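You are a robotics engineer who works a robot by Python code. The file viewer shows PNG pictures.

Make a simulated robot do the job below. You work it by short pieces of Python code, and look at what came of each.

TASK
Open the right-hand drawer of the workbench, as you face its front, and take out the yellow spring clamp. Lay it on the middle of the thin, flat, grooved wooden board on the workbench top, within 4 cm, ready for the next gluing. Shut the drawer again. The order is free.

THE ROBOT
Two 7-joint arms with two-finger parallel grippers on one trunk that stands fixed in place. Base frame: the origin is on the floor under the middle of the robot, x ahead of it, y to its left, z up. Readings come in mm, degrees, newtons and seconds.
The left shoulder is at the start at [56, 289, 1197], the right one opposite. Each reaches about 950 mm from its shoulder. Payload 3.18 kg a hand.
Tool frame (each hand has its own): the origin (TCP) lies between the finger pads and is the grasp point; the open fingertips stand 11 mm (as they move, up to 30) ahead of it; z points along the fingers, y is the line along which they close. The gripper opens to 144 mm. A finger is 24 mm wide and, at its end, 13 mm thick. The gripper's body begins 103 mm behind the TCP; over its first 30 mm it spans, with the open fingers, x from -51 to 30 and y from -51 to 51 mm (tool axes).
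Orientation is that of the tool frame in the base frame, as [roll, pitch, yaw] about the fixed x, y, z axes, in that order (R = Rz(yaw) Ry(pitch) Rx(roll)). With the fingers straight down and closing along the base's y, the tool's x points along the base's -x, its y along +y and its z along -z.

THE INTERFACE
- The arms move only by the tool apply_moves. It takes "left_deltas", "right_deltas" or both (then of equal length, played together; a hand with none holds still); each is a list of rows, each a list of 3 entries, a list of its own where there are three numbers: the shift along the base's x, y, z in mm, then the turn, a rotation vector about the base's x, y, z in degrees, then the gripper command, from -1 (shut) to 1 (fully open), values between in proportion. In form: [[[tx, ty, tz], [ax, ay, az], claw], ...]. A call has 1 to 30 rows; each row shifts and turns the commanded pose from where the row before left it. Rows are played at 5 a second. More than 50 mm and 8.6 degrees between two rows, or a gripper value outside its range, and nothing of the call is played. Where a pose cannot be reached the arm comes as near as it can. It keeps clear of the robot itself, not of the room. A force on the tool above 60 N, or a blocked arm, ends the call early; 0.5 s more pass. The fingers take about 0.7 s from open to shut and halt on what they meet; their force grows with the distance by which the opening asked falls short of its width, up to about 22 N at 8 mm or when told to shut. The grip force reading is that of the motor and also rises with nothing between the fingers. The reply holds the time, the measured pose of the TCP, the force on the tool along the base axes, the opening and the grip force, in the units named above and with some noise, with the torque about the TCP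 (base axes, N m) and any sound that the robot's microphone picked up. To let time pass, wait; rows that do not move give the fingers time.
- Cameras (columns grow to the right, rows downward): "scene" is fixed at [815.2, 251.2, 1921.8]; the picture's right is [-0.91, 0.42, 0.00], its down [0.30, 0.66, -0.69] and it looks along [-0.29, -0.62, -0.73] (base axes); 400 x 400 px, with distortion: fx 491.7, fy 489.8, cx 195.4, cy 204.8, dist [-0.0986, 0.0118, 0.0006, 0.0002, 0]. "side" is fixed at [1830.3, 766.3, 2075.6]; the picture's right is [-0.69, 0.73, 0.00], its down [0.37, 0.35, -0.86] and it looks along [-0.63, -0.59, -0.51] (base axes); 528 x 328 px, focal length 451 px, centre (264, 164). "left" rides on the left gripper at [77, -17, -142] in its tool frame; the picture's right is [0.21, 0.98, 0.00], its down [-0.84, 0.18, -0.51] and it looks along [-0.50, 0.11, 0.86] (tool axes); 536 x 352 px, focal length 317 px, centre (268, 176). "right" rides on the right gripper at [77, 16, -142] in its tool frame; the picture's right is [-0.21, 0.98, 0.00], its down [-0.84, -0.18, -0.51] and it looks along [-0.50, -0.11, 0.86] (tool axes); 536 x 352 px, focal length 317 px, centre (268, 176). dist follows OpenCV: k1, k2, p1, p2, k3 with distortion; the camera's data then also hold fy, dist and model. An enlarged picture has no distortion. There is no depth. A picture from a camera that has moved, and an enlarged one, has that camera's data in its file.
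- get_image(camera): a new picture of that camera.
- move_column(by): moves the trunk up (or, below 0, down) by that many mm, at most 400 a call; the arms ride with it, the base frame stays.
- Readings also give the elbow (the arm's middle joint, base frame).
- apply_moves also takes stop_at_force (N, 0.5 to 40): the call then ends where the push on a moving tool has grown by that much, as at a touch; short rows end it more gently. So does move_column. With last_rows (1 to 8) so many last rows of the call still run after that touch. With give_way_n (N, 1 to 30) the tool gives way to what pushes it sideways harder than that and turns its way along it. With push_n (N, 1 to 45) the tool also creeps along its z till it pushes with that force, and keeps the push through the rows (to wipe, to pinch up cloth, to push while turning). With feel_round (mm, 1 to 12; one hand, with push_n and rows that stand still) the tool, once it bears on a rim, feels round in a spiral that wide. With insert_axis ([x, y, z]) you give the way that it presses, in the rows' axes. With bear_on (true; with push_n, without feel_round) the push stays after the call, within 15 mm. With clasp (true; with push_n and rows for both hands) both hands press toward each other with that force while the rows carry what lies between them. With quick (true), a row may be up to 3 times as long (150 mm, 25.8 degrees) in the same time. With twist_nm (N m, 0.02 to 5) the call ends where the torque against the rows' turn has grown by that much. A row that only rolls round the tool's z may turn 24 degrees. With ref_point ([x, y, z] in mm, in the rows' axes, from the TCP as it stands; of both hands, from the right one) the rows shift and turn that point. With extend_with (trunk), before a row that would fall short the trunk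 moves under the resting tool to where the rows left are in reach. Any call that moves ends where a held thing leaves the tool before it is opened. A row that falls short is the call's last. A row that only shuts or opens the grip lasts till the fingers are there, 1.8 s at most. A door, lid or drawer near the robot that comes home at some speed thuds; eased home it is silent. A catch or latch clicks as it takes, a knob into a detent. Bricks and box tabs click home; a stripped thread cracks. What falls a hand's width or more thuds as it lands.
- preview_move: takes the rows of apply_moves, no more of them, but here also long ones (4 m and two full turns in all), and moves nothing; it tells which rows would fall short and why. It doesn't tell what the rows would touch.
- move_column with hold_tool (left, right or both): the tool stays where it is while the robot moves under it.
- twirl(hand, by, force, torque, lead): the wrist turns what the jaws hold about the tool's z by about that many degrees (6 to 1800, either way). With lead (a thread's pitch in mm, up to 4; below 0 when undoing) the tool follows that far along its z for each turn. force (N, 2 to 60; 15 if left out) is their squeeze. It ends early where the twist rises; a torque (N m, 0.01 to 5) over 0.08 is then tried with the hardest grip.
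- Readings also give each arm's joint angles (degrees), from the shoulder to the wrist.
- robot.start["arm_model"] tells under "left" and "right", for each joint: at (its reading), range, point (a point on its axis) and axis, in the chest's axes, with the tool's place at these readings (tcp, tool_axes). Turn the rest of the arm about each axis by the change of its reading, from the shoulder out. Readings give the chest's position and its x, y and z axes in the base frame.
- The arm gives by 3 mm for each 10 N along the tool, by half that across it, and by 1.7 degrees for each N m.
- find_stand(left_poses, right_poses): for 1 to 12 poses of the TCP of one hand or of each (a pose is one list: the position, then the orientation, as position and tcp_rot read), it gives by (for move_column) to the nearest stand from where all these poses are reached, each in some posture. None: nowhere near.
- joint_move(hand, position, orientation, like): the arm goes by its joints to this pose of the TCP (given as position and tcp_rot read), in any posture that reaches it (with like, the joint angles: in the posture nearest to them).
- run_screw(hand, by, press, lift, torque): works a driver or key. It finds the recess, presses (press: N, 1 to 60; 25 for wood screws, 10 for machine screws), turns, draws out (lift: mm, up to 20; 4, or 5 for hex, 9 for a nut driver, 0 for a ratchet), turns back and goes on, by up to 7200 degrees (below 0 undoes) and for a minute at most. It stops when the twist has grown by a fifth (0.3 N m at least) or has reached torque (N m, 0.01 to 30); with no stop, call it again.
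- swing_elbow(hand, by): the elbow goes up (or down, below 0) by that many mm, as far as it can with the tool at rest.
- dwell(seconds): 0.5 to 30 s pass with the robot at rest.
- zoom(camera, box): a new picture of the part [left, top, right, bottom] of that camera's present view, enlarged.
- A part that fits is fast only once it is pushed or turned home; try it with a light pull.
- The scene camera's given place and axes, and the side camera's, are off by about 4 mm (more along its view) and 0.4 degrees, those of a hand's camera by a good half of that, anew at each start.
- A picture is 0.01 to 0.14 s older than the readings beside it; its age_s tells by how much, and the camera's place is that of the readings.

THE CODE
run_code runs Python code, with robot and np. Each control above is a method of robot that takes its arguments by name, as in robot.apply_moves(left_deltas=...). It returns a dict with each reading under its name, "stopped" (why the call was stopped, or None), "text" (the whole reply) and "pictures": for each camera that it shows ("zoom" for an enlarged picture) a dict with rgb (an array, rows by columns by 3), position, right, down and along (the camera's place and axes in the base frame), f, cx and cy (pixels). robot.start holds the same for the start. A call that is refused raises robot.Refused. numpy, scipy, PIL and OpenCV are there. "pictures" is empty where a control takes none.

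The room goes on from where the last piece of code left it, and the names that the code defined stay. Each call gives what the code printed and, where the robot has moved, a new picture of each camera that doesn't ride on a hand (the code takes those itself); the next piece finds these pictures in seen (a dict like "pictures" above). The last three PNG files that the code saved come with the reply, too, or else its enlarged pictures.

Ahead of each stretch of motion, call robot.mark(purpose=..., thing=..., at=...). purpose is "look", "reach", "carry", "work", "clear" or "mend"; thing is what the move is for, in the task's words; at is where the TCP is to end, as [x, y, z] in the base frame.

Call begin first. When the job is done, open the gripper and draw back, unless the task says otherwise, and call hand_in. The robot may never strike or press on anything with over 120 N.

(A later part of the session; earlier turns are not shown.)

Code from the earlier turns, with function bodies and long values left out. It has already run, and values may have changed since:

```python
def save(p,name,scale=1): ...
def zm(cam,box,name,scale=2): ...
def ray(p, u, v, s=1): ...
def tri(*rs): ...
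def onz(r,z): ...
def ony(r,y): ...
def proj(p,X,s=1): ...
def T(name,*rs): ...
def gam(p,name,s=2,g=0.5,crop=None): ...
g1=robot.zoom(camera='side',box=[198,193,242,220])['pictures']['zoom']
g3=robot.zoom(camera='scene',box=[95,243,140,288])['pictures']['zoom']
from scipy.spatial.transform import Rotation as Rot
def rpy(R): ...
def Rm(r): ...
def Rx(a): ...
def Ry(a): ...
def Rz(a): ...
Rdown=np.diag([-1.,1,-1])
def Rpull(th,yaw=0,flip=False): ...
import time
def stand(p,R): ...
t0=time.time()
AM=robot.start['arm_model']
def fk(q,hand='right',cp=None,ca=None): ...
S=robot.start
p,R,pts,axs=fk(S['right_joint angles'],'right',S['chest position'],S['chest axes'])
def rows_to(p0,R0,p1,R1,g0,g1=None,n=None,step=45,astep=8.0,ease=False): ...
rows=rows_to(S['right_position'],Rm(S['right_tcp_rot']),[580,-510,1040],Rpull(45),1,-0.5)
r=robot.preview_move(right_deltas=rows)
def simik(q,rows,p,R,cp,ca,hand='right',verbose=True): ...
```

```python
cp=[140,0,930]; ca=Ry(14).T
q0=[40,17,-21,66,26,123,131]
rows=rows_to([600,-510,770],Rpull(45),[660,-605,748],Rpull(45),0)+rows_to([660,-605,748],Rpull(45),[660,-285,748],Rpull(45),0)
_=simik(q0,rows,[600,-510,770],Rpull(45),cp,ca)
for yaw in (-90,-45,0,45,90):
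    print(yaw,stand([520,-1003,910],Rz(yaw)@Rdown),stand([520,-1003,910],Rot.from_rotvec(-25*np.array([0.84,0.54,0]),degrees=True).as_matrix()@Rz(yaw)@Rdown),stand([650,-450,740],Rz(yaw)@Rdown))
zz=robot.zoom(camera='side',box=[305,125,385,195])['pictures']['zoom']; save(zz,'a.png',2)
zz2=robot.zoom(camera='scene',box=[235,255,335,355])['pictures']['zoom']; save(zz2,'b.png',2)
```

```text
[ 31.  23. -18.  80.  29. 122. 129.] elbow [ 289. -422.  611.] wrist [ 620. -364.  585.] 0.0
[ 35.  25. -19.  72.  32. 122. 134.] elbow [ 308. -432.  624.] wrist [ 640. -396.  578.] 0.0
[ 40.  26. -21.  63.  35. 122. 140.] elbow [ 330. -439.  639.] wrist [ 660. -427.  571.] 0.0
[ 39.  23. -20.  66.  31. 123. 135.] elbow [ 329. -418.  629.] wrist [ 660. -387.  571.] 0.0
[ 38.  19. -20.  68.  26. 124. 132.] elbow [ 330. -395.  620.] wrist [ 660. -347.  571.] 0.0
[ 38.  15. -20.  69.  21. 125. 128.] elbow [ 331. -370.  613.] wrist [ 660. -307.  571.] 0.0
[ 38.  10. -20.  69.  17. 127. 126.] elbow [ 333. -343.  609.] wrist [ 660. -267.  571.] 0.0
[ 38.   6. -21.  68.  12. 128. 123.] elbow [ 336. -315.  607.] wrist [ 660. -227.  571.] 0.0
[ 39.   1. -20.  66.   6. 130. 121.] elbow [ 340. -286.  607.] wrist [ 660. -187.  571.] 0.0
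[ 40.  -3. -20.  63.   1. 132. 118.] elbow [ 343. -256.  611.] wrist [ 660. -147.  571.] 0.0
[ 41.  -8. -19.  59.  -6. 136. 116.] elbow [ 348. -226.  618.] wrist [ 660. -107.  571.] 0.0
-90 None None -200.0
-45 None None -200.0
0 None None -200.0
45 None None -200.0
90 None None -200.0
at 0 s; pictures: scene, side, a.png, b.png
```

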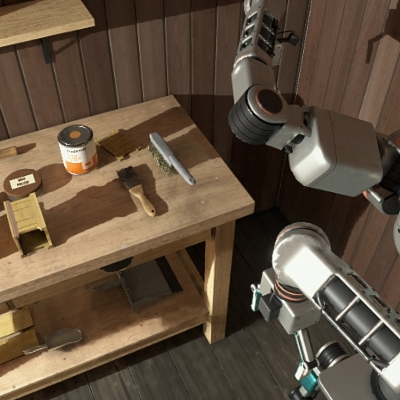

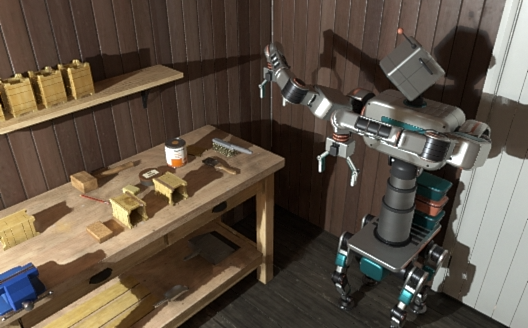

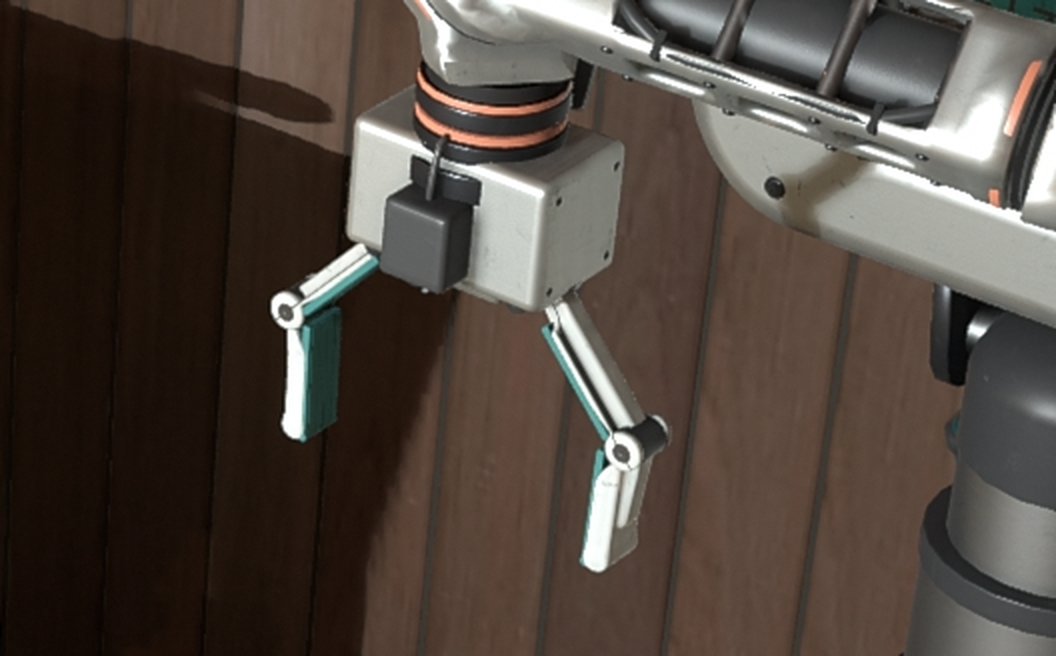

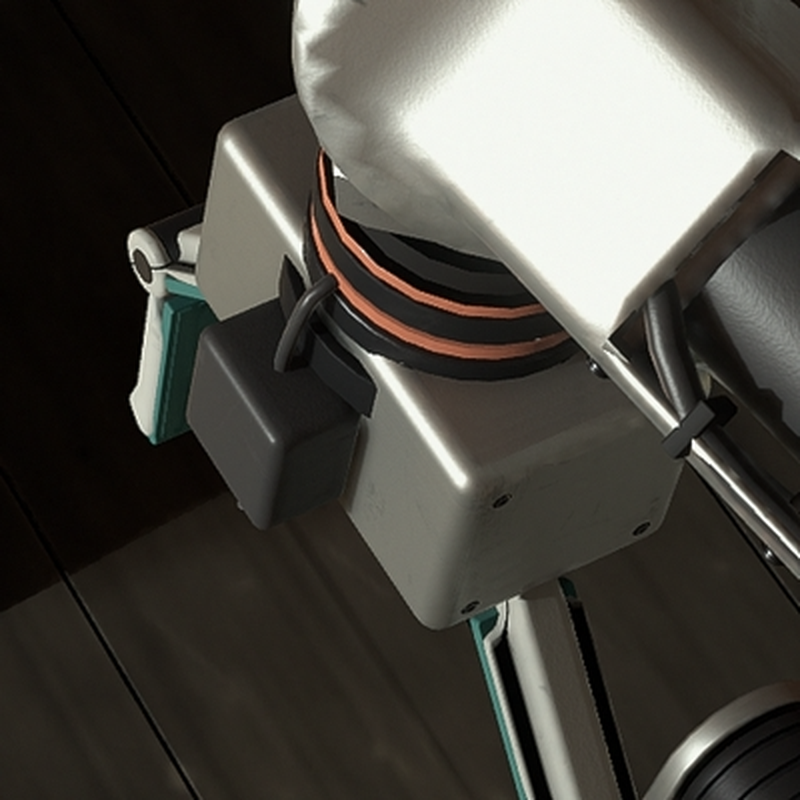

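```python
hdir=np.array([0.47,-0.88,0]); axl=np.cross([0,0,-1],hdir); axl/=np.linalg.norm(axl)
for t in (30,35,40,45,50,60):
    print(t,[stand([520,-1003,910],Rot.from_rotvec(t*axl,degrees=True).as_matrix()@Rz(yaw)@Rdown) for yaw in (-150,-62,28,118)])
# finger geometry from the left hand (x plane of the finger's near side)
def onx(r,x):
    o,d=r; return (o+d*(x-o[0])/d[0]).round(1)
for n,uv in dict(knL=(286,312),knR=(623,453),tipL=(304,441),tipR=(584,566),tipRo=(606,568),baseR=(553,312),baseL=(366,250)).items():
    print(n,onx(ray(zz,*uv,2),488.5+12)-np.array(S['left_position']))
```

```text
30 [None, None, None, None]
35 [-200.0, -200.0, -200.0, -200.0]
40 [-200.0, -200.0, -200.0, -200.0]
45 [-200.0, -200.0, -200.0, -200.0]
50 [-200.0, -200.0, -200.0, -200.0]
60 [-200.0, -200.0, -200.0, -200.0]
knL [ 12.  -91.9  45.4]
knR [12.  82.9 46.6]
tipL [ 12.  -77.1 -15.1]
tipR [ 12.   70.9 -14.9]
tipRo [ 12.   81.5 -11.2]
baseR [12.  42.4 98.2]
baseL [ 12.  -52.6  91.5]
at 0 s; pictures: scene, side
```

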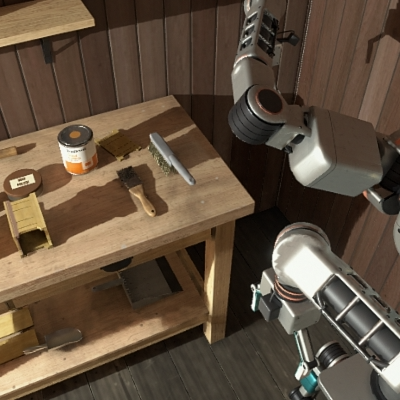

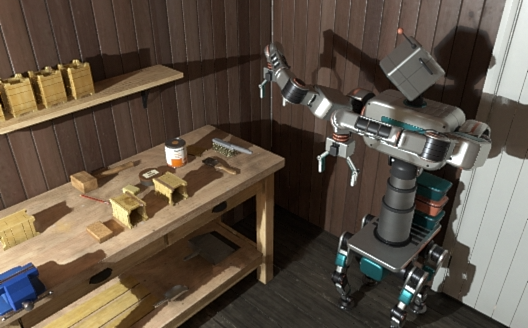

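```python
def claw(w): return float(w/72-1)
def show(r,hand='right'):
    global last
    last=r
    print('t',r['time'],'stopped',r['stopped'])
    for k in ('position','tcp_rot','contact_force','torque','grip_width','finger_force','joint angles','elbow'):
        print(' ',k,r.get(hand+'_'+k))
    print('  chest',r.get('chest position'),r.get('chest axes')[0] if r.get('chest axes') is not None else None,r.get('trunk travel left (down, up)'))
    extra={k:v for k,v in r.items() if not k.startswith(('left_','right_','chest','trunk')) and k not in('text','pictures','time','stopped')}
    if extra: print('  extra',extra)
rr=rows_to(S['right_position'],Rm(S['right_tcp_rot']),[590,-495,985],Rpull(45),1,claw(44),n=18)
ll=[[[0,260/18,0],[0,0,0],1.0] for i in range(18)]
pv=robot.preview_move(right_deltas=rr,left_deltas=ll); print(pv['text'])
if pv.get('every row is in reach') is not None or 'every row' in pv['text']:
    robot.mark(purpose='reach',thing='right-hand drawer',at=[662,-605,748])
    r=robot.apply_moves(right_deltas=rr,left_deltas=ll); show(r); print(r['left_position'],r['left_elbow'])
```

```text
every row is in reach
t 5.5 stopped None
  position [591.6, -493.4, 985.4]
  tcp_rot [-44.9, -0.1, -179.8]
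  contact_force [0.4, 0.9, -0.3]
  torque [-0.02, 0.02, 0.0]
  grip_width 43.5
  finger_force 0.0
  joint angles [36.9, 17.1, -36.7, 49.0, 23.9, 144.3, 124.3]
  elbow [280.3, -379.2, 923.9]
  chest [36.0, 0.7, 1199.9] [0.9996, 0.0, -0.0298] [-277.0, 92.0]
  extra {"left joints allow a turn about the tool's z of": [20.0, -350.0], "right joints allow a turn about the tool's z of": [60.0, -190.0]}
[490.0, 179.1, 1102.9] [343.9, 481.8, 1308.4]
at 5 s; pictures: scene, side
```

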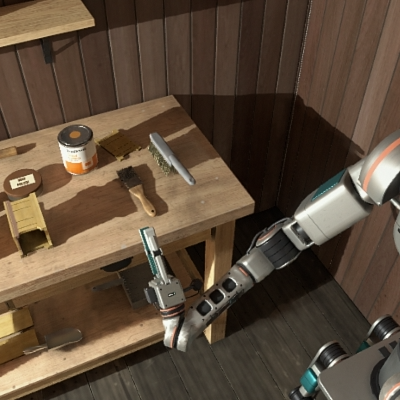

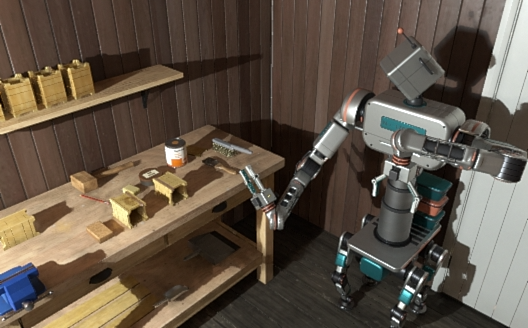

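```python
r=robot.move_column(by=-265); show(r); print(r['text'])
h1=robot.get_image(camera='right')['pictures']['right']; gam(h1,'r.png',2,0.7)
```

```text
t 9.4 stopped None
  position [590.6, -493.7, 721.9]
  tcp_rot [-45.0, 0.0, -179.9]
  contact_force [0.7, 0.0, -0.3]
  torque [-0.01, -0.01, -0.02]
  grip_width 43.5
  finger_force 0.1
  joint angles [56.1, 24.2, -24.2, 89.2, 17.5, 136.5, 115.1]
  elbow [276.9, -426.3, 586.8]
  chest [185.6, -1.1, 933.9] [0.6701, 0.0, -0.7423] [-12.0, 357.0]
time: 9.4
left_position: [489.0, 179.5, 839.7]
left_tcp_rot: [179.8, 0.1, -179.8]
left_contact_force: [-0.4, 0.2, -0.8]
left_torque: [0.0, 0.0, -0.01]
left_grip_width: 143.9
left_finger_force: 0.0
left_joint angles: [156.4, 41.8, -76.5, 129.9, -106.4, 124.8, -131.3]
left_elbow: [474.3, 506.4, 1020.5]
right_position: [590.6, -493.7, 721.9]
right_tcp_rot: [-45.0, 0.0, -179.9]
right_contact_force: [0.7, 0.0, -0.3]
right_torque: [-0.01, -0.01, -0.02]
right_grip_width: 43.5
right_finger_force: 0.1
right_joint angles: [56.1, 24.2, -24.2, 89.2, 17.5, 136.5, 115.1]
right_elbow: [276.9, -426.3, 586.8]
trunk travel left (down, up): [-12.0, 357.0]
chest position: [185.6, -1.1, 933.9]
chest axes: [[0.6701, 0.0, -0.7423], [0.0, 1.0, 0.0], [0.7423, 0.0001, 0.6701]]
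at 9 s; pictures: scene, side, r.png
```

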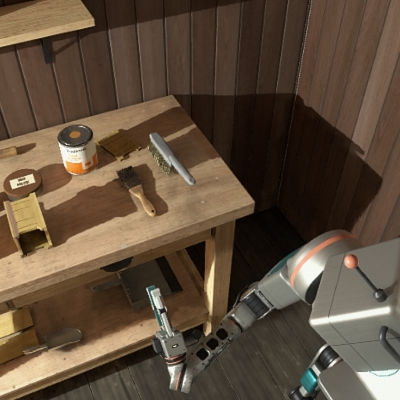

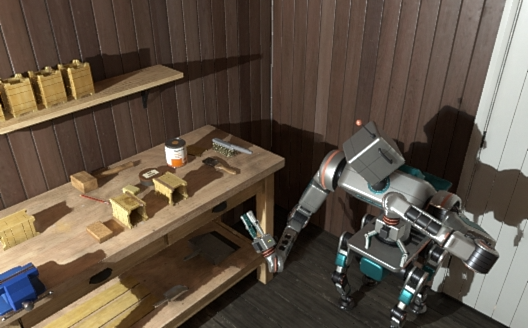

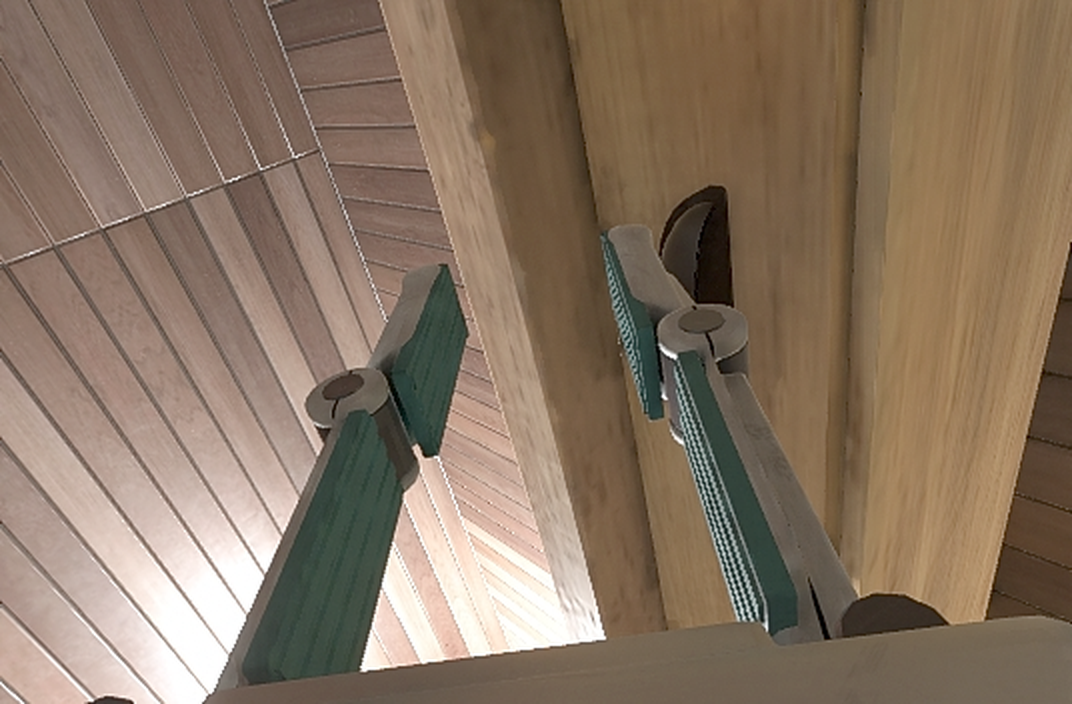

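```python
h1z=robot.zoom(camera='right',box=[280,80,414,168])['pictures']['zoom']; gam(h1z,'a.png',2,0.55)
for X in [(713.7,-634.3,749.2),(610.7,-636,749),(662,-610,749),(662,-636,778)]:
    print(X,proj(h1,X,2),proj(h1z,X,2))
P=np.array(last['right_position']);Rt=Rm(last['right_tcp_rot'])
def ontoolx(r,x,P,Rt):
    o,d=r; o=Rt.T@(o-P); d=Rt.T@d; return (o+d*(x-o[0])/d[0]).round(1)
for uv in [(448,265),(438,265),(408,272),(601,236),(609,231),(647,227),(343,385),(700,320)]:
    print(uv,ontoolx(ray(h1,*uv,2),12,P,Rt))
s1=robot.zoom(camera='side',box=[200,190,288,245])['pictures']['zoom']; gam(s1,'b.png',2,0.7)
```

```text
(713.7, -634.3, 749.2) [740.3 396.8] [722.6 948.5]
(610.7, -636, 749) [731.4 198.5] [687.  155.6]
(662, -610, 749) [706.7 331.3] [588.1 686.7]
(662, -636, 778) [684.1 294.3] [497.7 538.6]
(448, 265) [ 12.  -22.1  24.2]
(438, 265) [ 12.  -25.2  25.8]
(408, 272) [ 12.  -34.1  25. ]
(601, 236) [12.  22.  23.1]
(609, 231) [12.  24.5 25.7]
(647, 227) [12.  34.8 23. ]
(343, 385) [ 12.  -37.9 -32.8]
(700, 320) [ 12.   36.8 -32.8]
at 9 s; pictures: a.png, b.png
```

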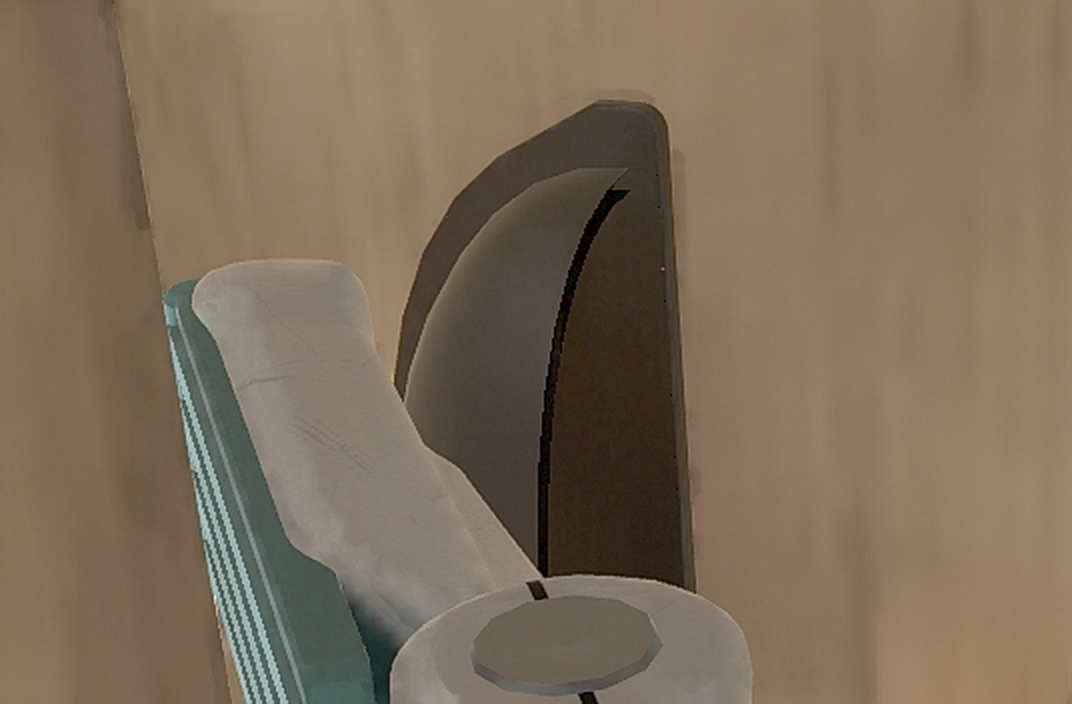

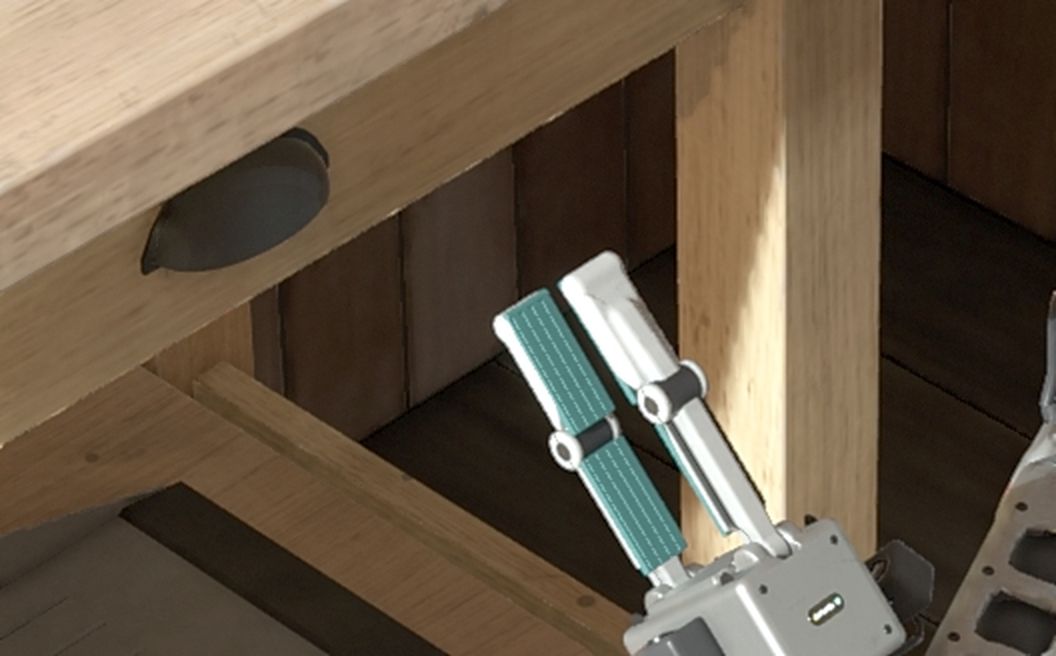

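```python
T('plate corner -x',ray(h1z,660,112,2),ray(g3,681,268,2))
T('plate corner +x',ray(g1,332,485,2),ray(g3,98,475,2))
for y in (-630,-633,-636):
    print(y,'rim end',ony(ray(h1z,628,168,2),y),'plate bottom',ony(ray(h1z,662,130,2),y),ony(ray(h1z,683,580,2),y),'dome top',ony(ray(h1z,405,400,2),y))
    z=ony(ray(h1z,628,168,2),y)[2]
    print('   rim',[onz(ray(h1z,*uv,2),z)[:2].tolist() for uv in [(590,220),(565,285),(550,350),(541,430),(538,500),(538,570)]])
    print('   in ',[onz(ray(h1z,*uv,2),z)[:2].tolist() for uv in [(629,191),(560,350),(549,500),(548,570)]])
    print('   scene',[onz(ray(g3,*uv,2),z)[:2].tolist() for uv in [(137,461),(190,501),(290,514),(400,493),(500,455),(600,389),(650,320)]])
    print('   side',[onz(ray(g1,*uv,2),z)[:2].tolist() for uv in [(365,468),(430,479),(520,463),(600,425),(670,375),(704,315)]])
# drawer front edges in the hand picture
for y in (-636,-640):
    print([ony(ray(h1,*uv,2),y) for uv in [(862,10),(842,560),(562,5),(664,620)]])
print('top underside front edge',[onz(ray(h1,*uv,2),828) for uv in [(447,5),(603,630)]])
# check of side camera with the knuckles
for sgn,uv in ((1,(564,452)),(-1,(652,404))):
    X=P+Rt@np.array([-14,37.3*sgn,-33]); print(X.round(1),proj(s1,X,2),uv)
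```

```text
plate corner -x all (array([ 608.6, -635.4,  751. ]), [2.7, 2.7]) | pairs 
plate corner +x all (array([ 713.4, -634.9,  748.4]), [1.0, 1.0]) | pairs 
-630 rim end [ 610.1 -630.   752.3] plate bottom [ 605.6 -630.   748.1] [ 658.7 -630.   748.9] dome top [ 641.6 -630.   784.9]
   rim [[612.8, -622.2], [617.8, -616.8], [623.6, -613.2], [631.4, -610.3], [638.9, -608.6], [646.8, -607.5]]
   in  [[612.5, -629.8], [624.3, -615.0], [639.8, -610.6], [647.7, -609.3]]
   scene [[707.2, -633.3], [701.7, -621.8], [687.5, -612.4], [669.6, -608.8], [652.0, -609.2], [632.4, -615.1], [620.0, -625.2]]
   side [[708.4, -628.9], [701.8, -616.5], [685.7, -607.2], [665.8, -604.9], [644.3, -607.2], [625.2, -617.5]]
-633 rim end [ 611.3 -633.   754.3] plate bottom [ 606.9 -633.   749.9] [ 660.6 -633.   750.7] dome top [ 643.2 -633.   787.3]
   rim [[614.2, -625.3], [619.2, -619.8], [625.1, -616.1], [633.1, -613.2], [640.6, -611.5], [648.6, -610.3]]
   in  [[613.9, -633.0], [625.8, -617.9], [641.6, -613.5], [649.5, -612.1]]
   scene [[707.4, -631.8], [701.9, -620.3], [687.7, -610.9], [669.8, -607.3], [652.3, -607.8], [632.7, -613.6], [620.3, -623.7]]
   side [[710.1, -626.8], [703.5, -614.4], [687.4, -605.1], [667.5, -602.9], [646.1, -605.1], [627.0, -615.4]]
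-636 rim end [ 612.6 -636.   756.2] plate bottom [ 608.1 -636.   751.8] [ 662.5 -636.   752.6] dome top [ 644.9 -636.   789.6]
   rim [[615.4, -628.1], [620.6, -622.6], [626.5, -618.8], [634.6, -615.9], [642.2, -614.2], [650.3, -613.0]]
   in  [[615.2, -635.9], [627.3, -620.7], [643.2, -616.2], [651.3, -614.8]]
   scene [[707.6, -630.3], [702.1, -618.9], [687.9, -609.5], [670.1, -605.9], [652.6, -606.4], [633.0, -612.2], [620.6, -622.2]]
   side [[711.7, -624.8], [705.1, -612.4], [689.0, -603.2], [669.2, -600.9], [647.8, -603.2], [628.8, -613.5]]
[array([ 544.9, -636. ,  699.1]), array([ 801.2, -636. ,  697.1]), array([ 527.3, -636. ,  826.9]), array([ 958.8, -636. ,  828.2])]
[array([ 545.4, -640. ,  700.7]), array([ 806.1, -640. ,  698.6]), array([ 527.5, -640. ,  830.7]), array([ 966.5, -640. ,  832. ])]
top underside front edge [array([ 516.5, -574.4,  828. ]), array([ 900.5, -574.8,  828. ])]
[ 604.6 -496.7  672.2] [571.9 442.9] (564, 452)
[ 604.5 -444.   724.9] [662. 396.] (652, 404)
at 9 s; pictures: none, as the robot has not moved
```

```python
from scipy.optimize import least_squares
def ik_fixed(q0,p,R,cp,ca,j3):
    def f(q):
        pp,RR,_,_=fk(q,'right',cp,ca)
        return np.r_[(pp-p),300*Rot.from_matrix(R@RR.T).as_rotvec(),(q[2]-j3)*0.5]
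    rg=np.array(AM['right']['range'])
    s=least_squares(f,q0,bounds=(rg[:,0],rg[:,1])); return s.x,s.cost
def segbox(a,b,lo,hi):
    ts=np.linspace(0,1,40)[:,None]; X=a+(b-a)*ts
    return np.linalg.norm(X-np.clip(X,lo,hi),axis=1).min()
cp=last['chest position'];ca=last['chest axes']
for j3 in (-10,-25,-40):
    q=last['right_joint angles']
    for dd in (0,100,200,260,320):
        q,c=ik_fixed(q,np.array([658.4,-602+dd,754]),Rpull(50),cp,ca,j3)
        _,_,pts,_=fk(q,'right',cp,ca)
        lo=[340,-1000,698];hi=[980,-636+dd,827]
        print(j3,dd,q.round(0),round(c,1),pts[3].round(0),round(segbox(pts[1],pts[3],lo,hi)),round(segbox(pts[3],pts[5],lo,hi)))
def cur(): return np.array(last['right_position']),Rm(last['right_tcp_rot'])
P,Rt=cur()
rr=rows_to(P,Rt,[658.4,-579.8,726.9],Rpull(50),claw(44),claw(19),n=5)
print(robot.preview_move(right_deltas=rr+[[[0,-22.5,26.8],[0,0,0],-1]]+[[[0,40,0],[0,0,0],-1]]*8)['text'])
r=robot.apply_moves(right_deltas=rr); show(r)
h2=robot.get_image(camera='right')['pictures']['right']; gam(h2,'r.png',2,0.6)
h2z=robot.zoom(camera='right',box=[180,70,380,202])['pictures']['zoom']; gam(h2z,'a.png',2,0.55)
s2=robot.zoom(camera='side',box=[186,185,274,240])['pictures']['zoom']; gam(s2,'b.png',2,0.7)
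```

```text
-10 0 [ 65.  25. -10.  73.  28. 114. 143.] 0.0 [ 324. -436.  609.] 220 220
-10 100 [ 63.  14. -10.  78.  18. 114. 136.] 0.0 [ 323. -371.  585.] 191 201
-10 200 [ 63.   2. -10.  78.   5. 115. 133.] 0.0 [ 326. -294.  576.] 154 188
-10 260 [ 64.  -6. -10.  75.  -3. 117. 131.] 0.0 [ 328. -247.  580.] 127 175
-10 320 [ 65. -13. -10.  71. -12. 122. 128.] 0.0 [ 333. -204.  590.] 99 156
-25 0 [ 68.  33. -25.  73.  32. 129. 131.] 0.0 [ 332. -479.  636.] 169 169
-25 100 [ 67.  24. -25.  78.  21. 130. 122.] 0.0 [ 335. -424.  608.] 140 144
-25 200 [ 67.  12. -25.  78.  10. 129. 117.] 0.0 [ 341. -353.  588.] 108 138
-25 260 [ 67.   5. -25.  75.   2. 130. 114.] 0.0 [ 346. -305.  585.] 85 133
-25 320 [ 68.  -3. -25.  71.  -6. 133. 111.] 0.0 [ 351. -258.  588.] 61 124
-40 0 [ 73.  40. -40.  73.  31. 146. 119.] 0.0 [ 345. -509.  666.] 130 130
-40 100 [ 72.  32. -40.  78.  18. 149. 105.] 0.0 [ 353. -464.  637.] 94 95
-40 200 [ 72.  21. -40.  78.   7. 148.  98.] 0.0 [ 365. -399.  612.] 64 94
-40 260 [ 73.  13. -40.  75.   1. 148.  95.] 0.0 [ 371. -353.  603.] 43 98
-40 320 [ 74.   5. -40.  71.  -6. 149.  92.] 0.0 [ 378. -304.  601.] 21 98
every row is in reach
t 11.0 stopped None
  position [657.8, -579.4, 724.0]
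  tcp_rot [-39.9, -0.2, 179.7]
  contact_force [-0.4, -0.1, -0.6]
  torque [0.01, -0.01, -0.03]
  grip_width 18.7
  finger_force 0.1
  joint angles [68.9, 31.8, -29.5, 68.7, 27.5, 137.3, 127.2]
  elbow [342.3, -465.5, 629.7]
  chest [185.6, -1.1, 933.8] [0.67, 0.0, -0.7424] [-12.0, 357.0]
  extra {"right joints allow a turn about the tool's z of": [60.0, -200.0]}
at 11 s; pictures: scene, side, r.png, a.png, b.png
```

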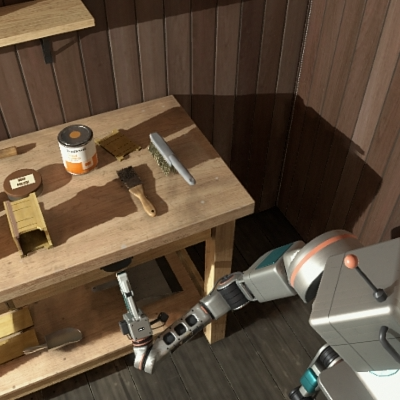

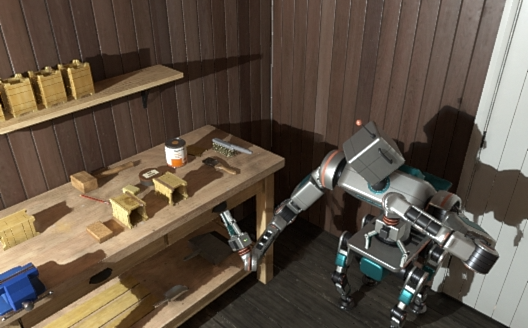

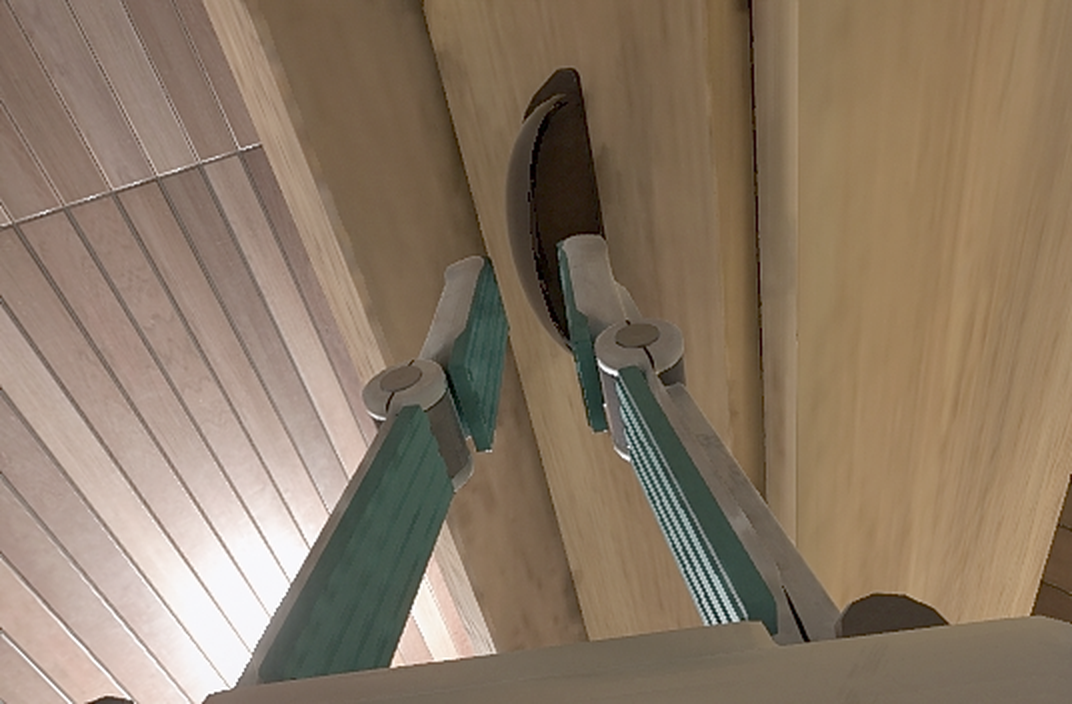

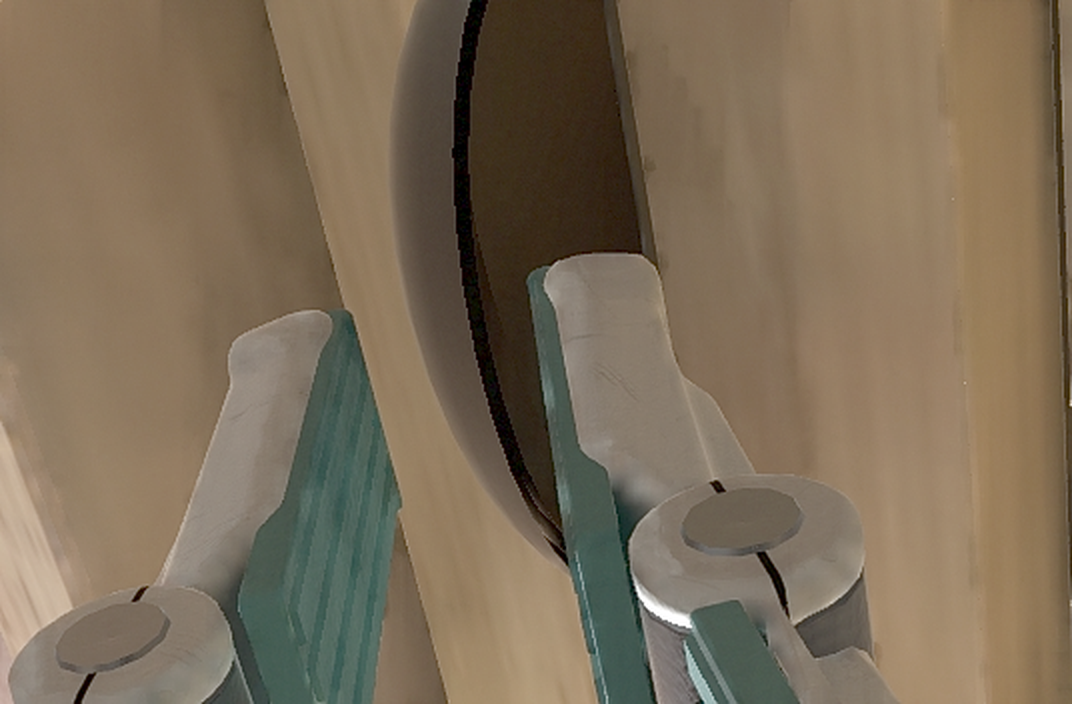

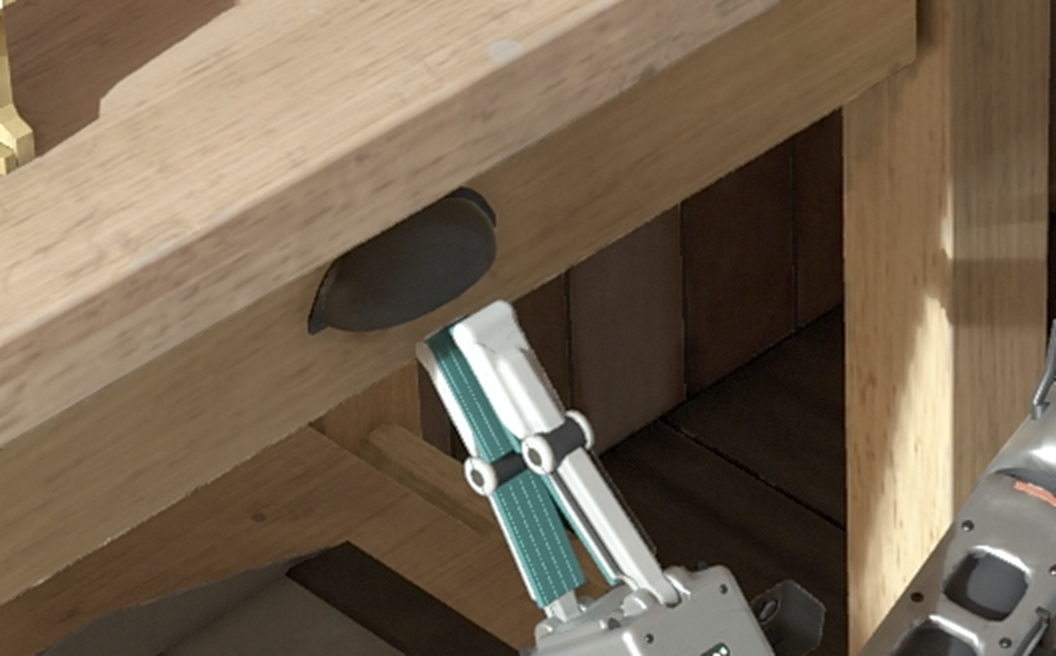

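```python
h2y=robot.zoom(camera='right',box=[230,20,330,86])['pictures']['zoom']; gam(h2y,'a.png',2,0.5)
T('plate corner',ray(h1,724,188,2),ray(h2,577,71,2))
for z in (752,754,756):
    print(z,'h2 rim',[onz(ray(h2z,*uv,2),z)[:2].tolist() for uv in [(470,5),(452,150),(460,280),(480,380),(510,470)]],'in',[onz(ray(h2z,*uv,2),z)[:2].tolist() for uv in [(469,150),(477,280)]])
    print(z,'h1 rim',[onz(ray(h1z,*uv,2),z)[:2].tolist() for uv in [(550,350),(541,430),(538,500),(538,570)]])
P,Rt=cur()
for uv in [(350,311),(320,310),(232,345),(528,275),(600,253),(655,262)]:
    print(uv,ontoolx(ray(h2z,*uv,2),12,P,Rt))
q=last['right_joint angles']
for j3 in (-30,-20,-10,-5,0,5,10,20):
    q,c=ik_fixed(q,P,Rt,cp,ca,j3); _,_,pts,_=fk(q,'right',cp,ca); print(j3,q.round(0),pts[3].round(0))
```

```text
plate corner all (array([ 604.4, -630.9,  749.2]), [0.2, 0.2]) | pairs 
752 h2 rim [[619.2, -613.4], [633.0, -607.1], [647.1, -604.3], [659.5, -604.0], [672.2, -605.4]] in [[633.8, -609.3], [648.1, -606.6]]
752 h1 rim [[623.3, -612.7], [631.2, -609.9], [638.6, -608.2], [646.5, -607.0]]
754 h2 rim [[619.7, -614.9], [633.7, -608.5], [648.0, -605.7], [660.6, -605.4], [673.4, -606.9]] in [[634.5, -610.8], [649.0, -608.1]]
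754 h1 rim [[624.8, -615.6], [632.8, -612.7], [640.4, -611.1], [648.3, -609.9]]
756 h2 rim [[620.3, -616.5], [634.4, -609.9], [649.0, -607.1], [661.7, -606.8], [674.7, -608.3]] in [[635.2, -612.3], [649.9, -609.5]]
756 h1 rim [[626.3, -618.5], [634.4, -615.6], [642.1, -613.9], [650.1, -612.7]]
(350, 311) [ 12.  -10.8  31.2]
(320, 310) [ 12.  -14.3  33.3]
(232, 345) [ 12.  -23.8  28.2]
(528, 275) [12.   9.1 31.2]
(600, 253) [12.  17.2 33.4]
(655, 262) [12.  22.7 27.5]
-30 [ 69.  32. -30.  68.  27. 138. 127.] [ 340. -467.  632.]
-20 [ 66.  26. -20.  68.  26. 128. 135.] [ 332. -442.  615.]
-10 [ 65.  21. -10.  68.  23. 118. 143.] [ 328. -413.  600.]
-5 [ 64.  18.  -5.  68.  21. 114. 147.] [ 327. -397.  594.]
0 [ 64.  14.  -0.  68.  18. 110. 151.] [ 328. -380.  589.]
5 [ 64.  11.   5.  68.  15. 106. 155.] [ 330. -363.  586.]
10 [ 65.   8.  10.  68.  12. 103. 159.] [ 333. -345.  584.]
20 [ 66.   2.  20.  68.   4.  97. 168.] [ 342. -311.  584.]
at 11 s; pictures: a.png
```

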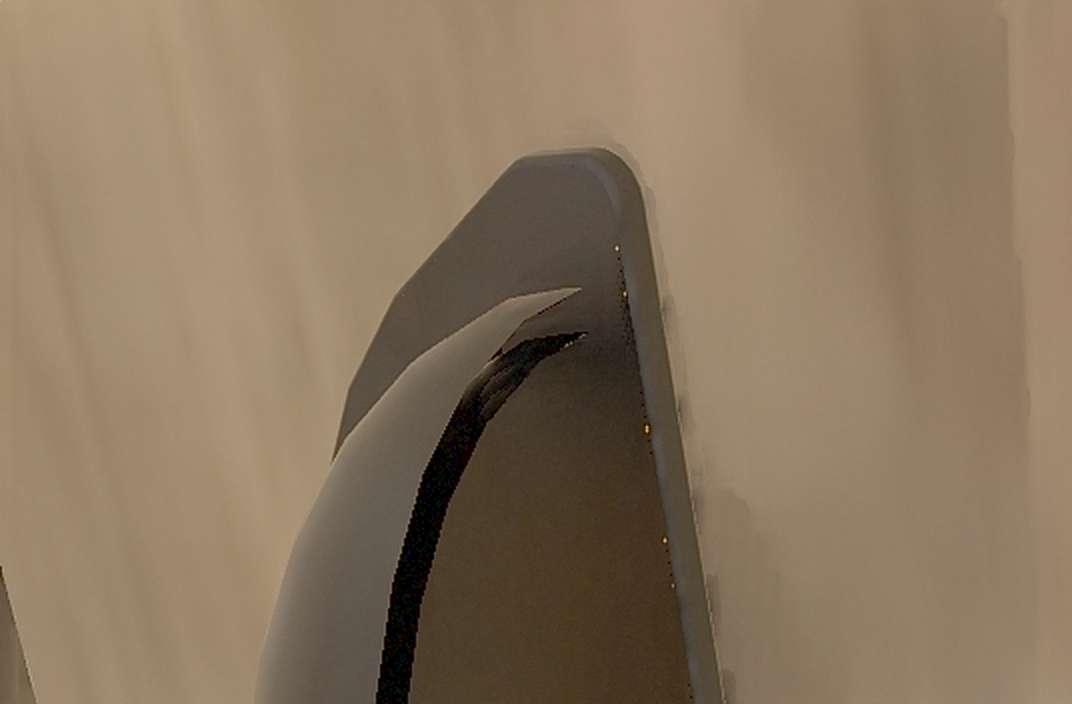

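```python
Rs=Rm(S['right_tcp_rot']); ps=S['pictures']['right']
Ctool=Rs.T@np.array([ps['right'],ps['down'],ps['along']]).T; ctool=Rs.T@(ps['position']-np.array(S['right_position']))
print(Ctool.T.round(3),ctool)
def toolpose(p):
    R=np.array([p['right'],p['down'],p['along']]).T@np.linalg.inv(Ctool); return p['position']-R@ctool,R
for p in (h1,h1z,h2,h2z,h2y):
    a,b=toolpose(p); print(a.round(1),rpy(b))
rr_=robot.get_image(camera='right'); print(rr_.keys())
a,b=toolpose(h2z)
for uv in [(350,311),(320,310),(232,345),(528,275),(600,253),(655,262)]:
    print(uv,ontoolx(ray(h2z,*uv,2),12,a,b))
print(ontoolx(ray(h2z,400,500,2),-12,a,b))
T('rim end',ray(h1z,628,168,2),ray(h2y,582,289,2))
T('rim end in',ray(h1z,629,191,2),ray(h2y,587,333,2))
```

```text
[[-0.21   0.978 -0.001]
 [-0.842 -0.181 -0.508]
 [-0.497 -0.105  0.861]] [  76.74580025   18.4        -140.76626778]
[ 591.4 -490.4  720.5] [-44.92, -0.07, 179.93]
[ 591.4 -490.4  720.5] [-44.92, -0.07, 179.93]
[ 656.8 -577.1  723.9] [-39.86, -0.19, 179.65]
[ 656.8 -577.1  723.9] [-39.86, -0.19, 179.65]
[ 656.8 -577.1  723.9] [-39.86, -0.19, 179.65]
dict_keys(['stopped', 'text', 'taken', 'pictures'])
(350, 311) [12.  -8.6 30. ]
(320, 310) [ 12.  -12.1  32.1]
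(232, 345) [ 12.  -21.5  27. ]
(528, 275) [12.  10.9 29.9]
(600, 253) [12.  18.8 32.1]
(655, 262) [12.  24.2 26.3]
[-12.   -8.8  30.6]
rim end all (array([ 609.8, -628.6,  751.7]), [0.3, 0.3]) | pairs 
rim end in all (array([ 612. , -628.1,  751.4]), [0.2, 0.2]) | pairs
at 11 s; pictures: none, as the robot has not moved
```

```python
robot.mark(purpose='reach',thing='right-hand drawer',at=[657,-592,745])
r=robot.swing_elbow(hand='right',by=-38); show(r)
h3=robot.get_image(camera='right')['pictures']['right']; gam(h3,'r.png',2,0.6)
ctool=np.array([77,16,-142.])
print(toolpose(h3)[0],toolpose(h2)[0])
```

```text
t 12.3 stopped None
  position [657.1, -580.1, 724.4]
  tcp_rot [-40.0, -0.2, 179.8]
  contact_force [0.2, -0.8, -0.5]
  torque [-0.02, 0.0, 0.04]
  grip_width 18.7
  finger_force 0.0
  joint angles [64.6, 20.9, -9.9, 68.8, 23.4, 117.9, 143.3]
  elbow [325.6, -414.0, 599.1]
  chest [185.6, -1.1, 933.8] [0.67, 0.0, -0.7423] [-12.0, 357.0]
[ 657.75610779 -579.0827542   724.15446062] [ 657.02363562 -579.78123111  723.30038435]
at 12 s; pictures: scene, side, r.png
```

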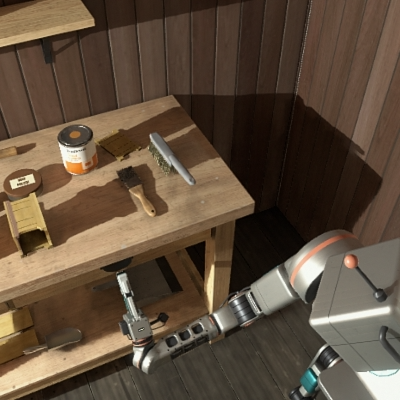

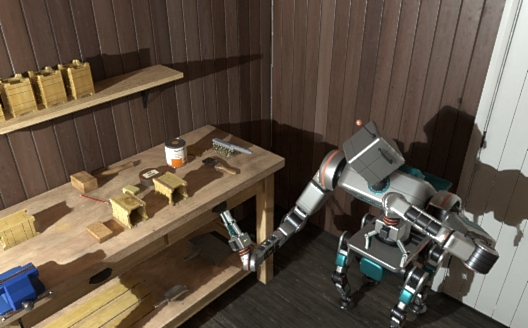

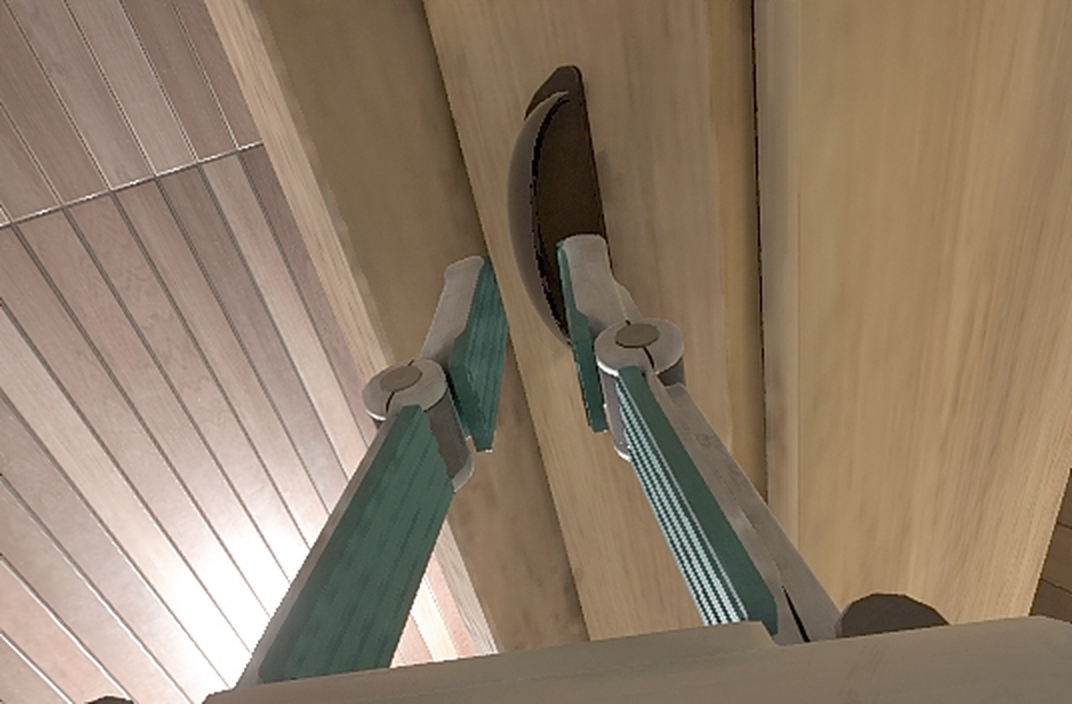

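```python
nv=np.array([0,.766,.643]); dv=np.array([0,-.643,.766])
g=claw(19)
rows=[[(nv*3.0+dv*6).tolist(),[0,0,0],g]]+[[(dv*6).tolist(),[0,0,0],g]]*3
r=robot.apply_moves(right_deltas=rows,stop_at_force=4); show(r)
h4=robot.get_image(camera='right')['pictures']['right']; gam(h4,'r.png',2,0.6)
h4z=robot.zoom(camera='right',box=[180,60,380,192])['pictures']['zoom']; gam(h4z,'a.png',2,0.55)
```

```text
t 13.7 stopped None
  position [657.1, -592.8, 745.0]
  tcp_rot [-39.9, -0.3, 179.8]
  contact_force [0.1, 0.6, 0.2]
  torque [0.0, 0.0, -0.05]
  grip_width 18.7
  finger_force 0.1
  joint angles [64.4, 23.2, -9.7, 71.8, 26.7, 115.2, 143.0]
  elbow [323.0, -430.1, 608.1]
  chest [185.6, -1.1, 933.9] [0.6701, 0.0, -0.7423] [-12.0, 357.0]
  extra {"right joints allow a turn about the tool's z of": [60.0, -130.0]}
at 14 s; pictures: scene, side, r.png, a.png
```

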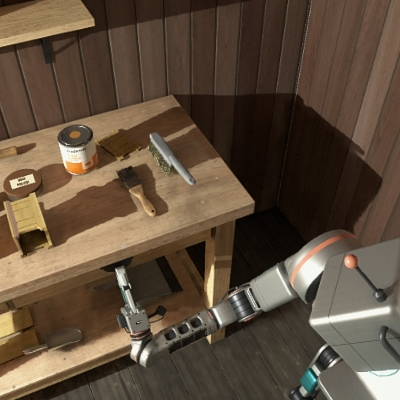

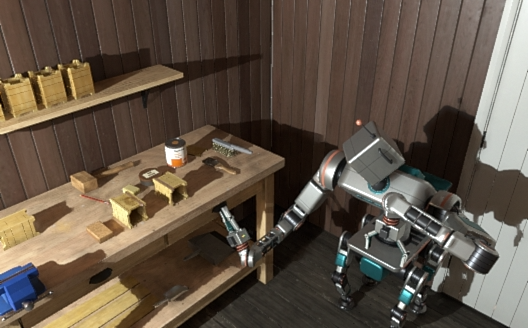

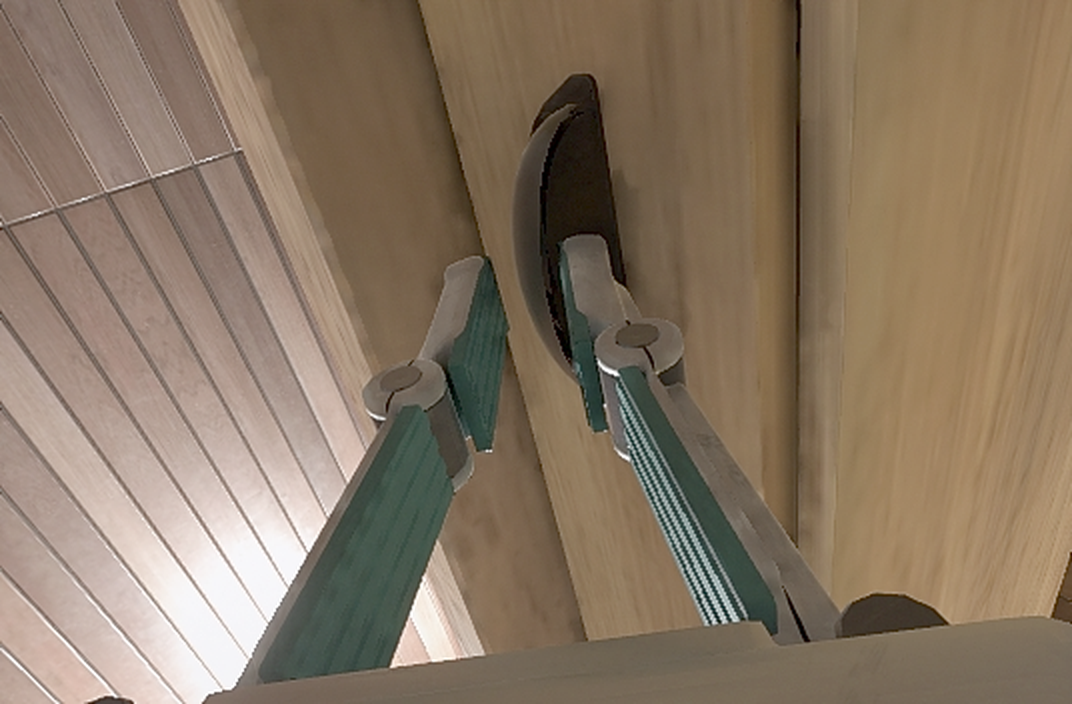

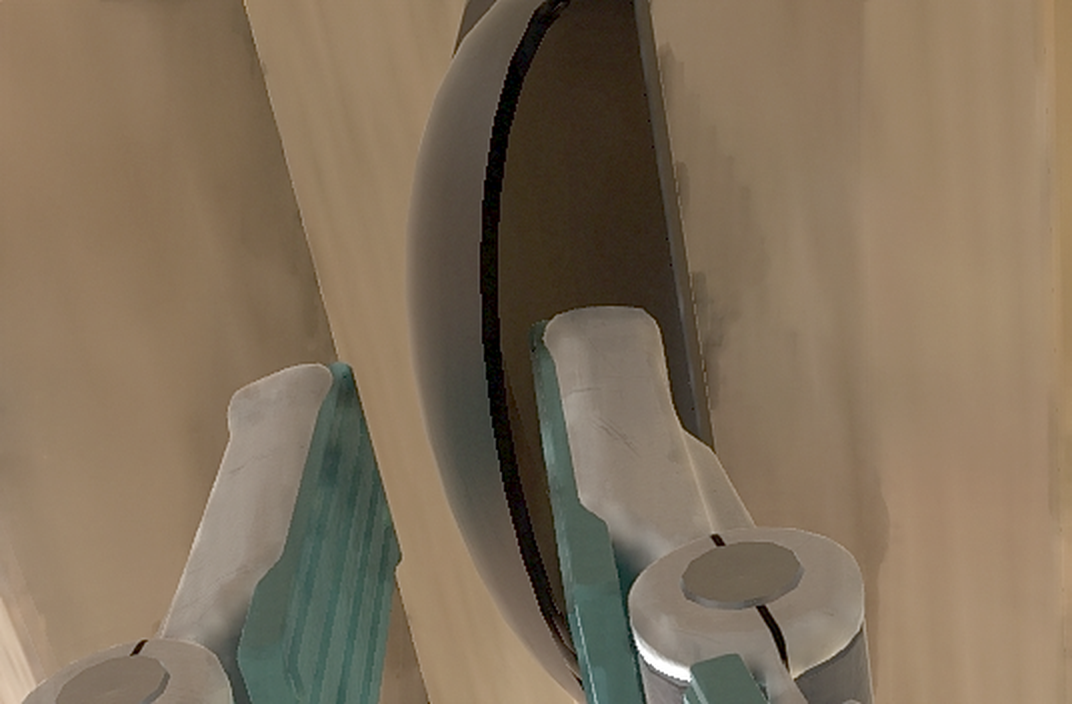

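```python
h4y=robot.zoom(camera='right',box=[240,25,340,91])['pictures']['zoom']; gam(h4y,'a.png',2,0.5)
s4=robot.zoom(camera='side',box=[198,193,256,229])['pictures']['zoom']; gam(s4,'b.png',2,0.7)
c4=robot.zoom(camera='scene',box=[85,235,155,305])['pictures']['zoom']; gam(c4,'c.png',2,0.6)
print(proj(h4y,[609.8,-628.6,751.7],2),proj(h4y,[612,-628.1,751.4],2))
```

```text
[536.2 264.1] [540.8 314.9]
at 14 s; pictures: a.png, b.png, c.png
```

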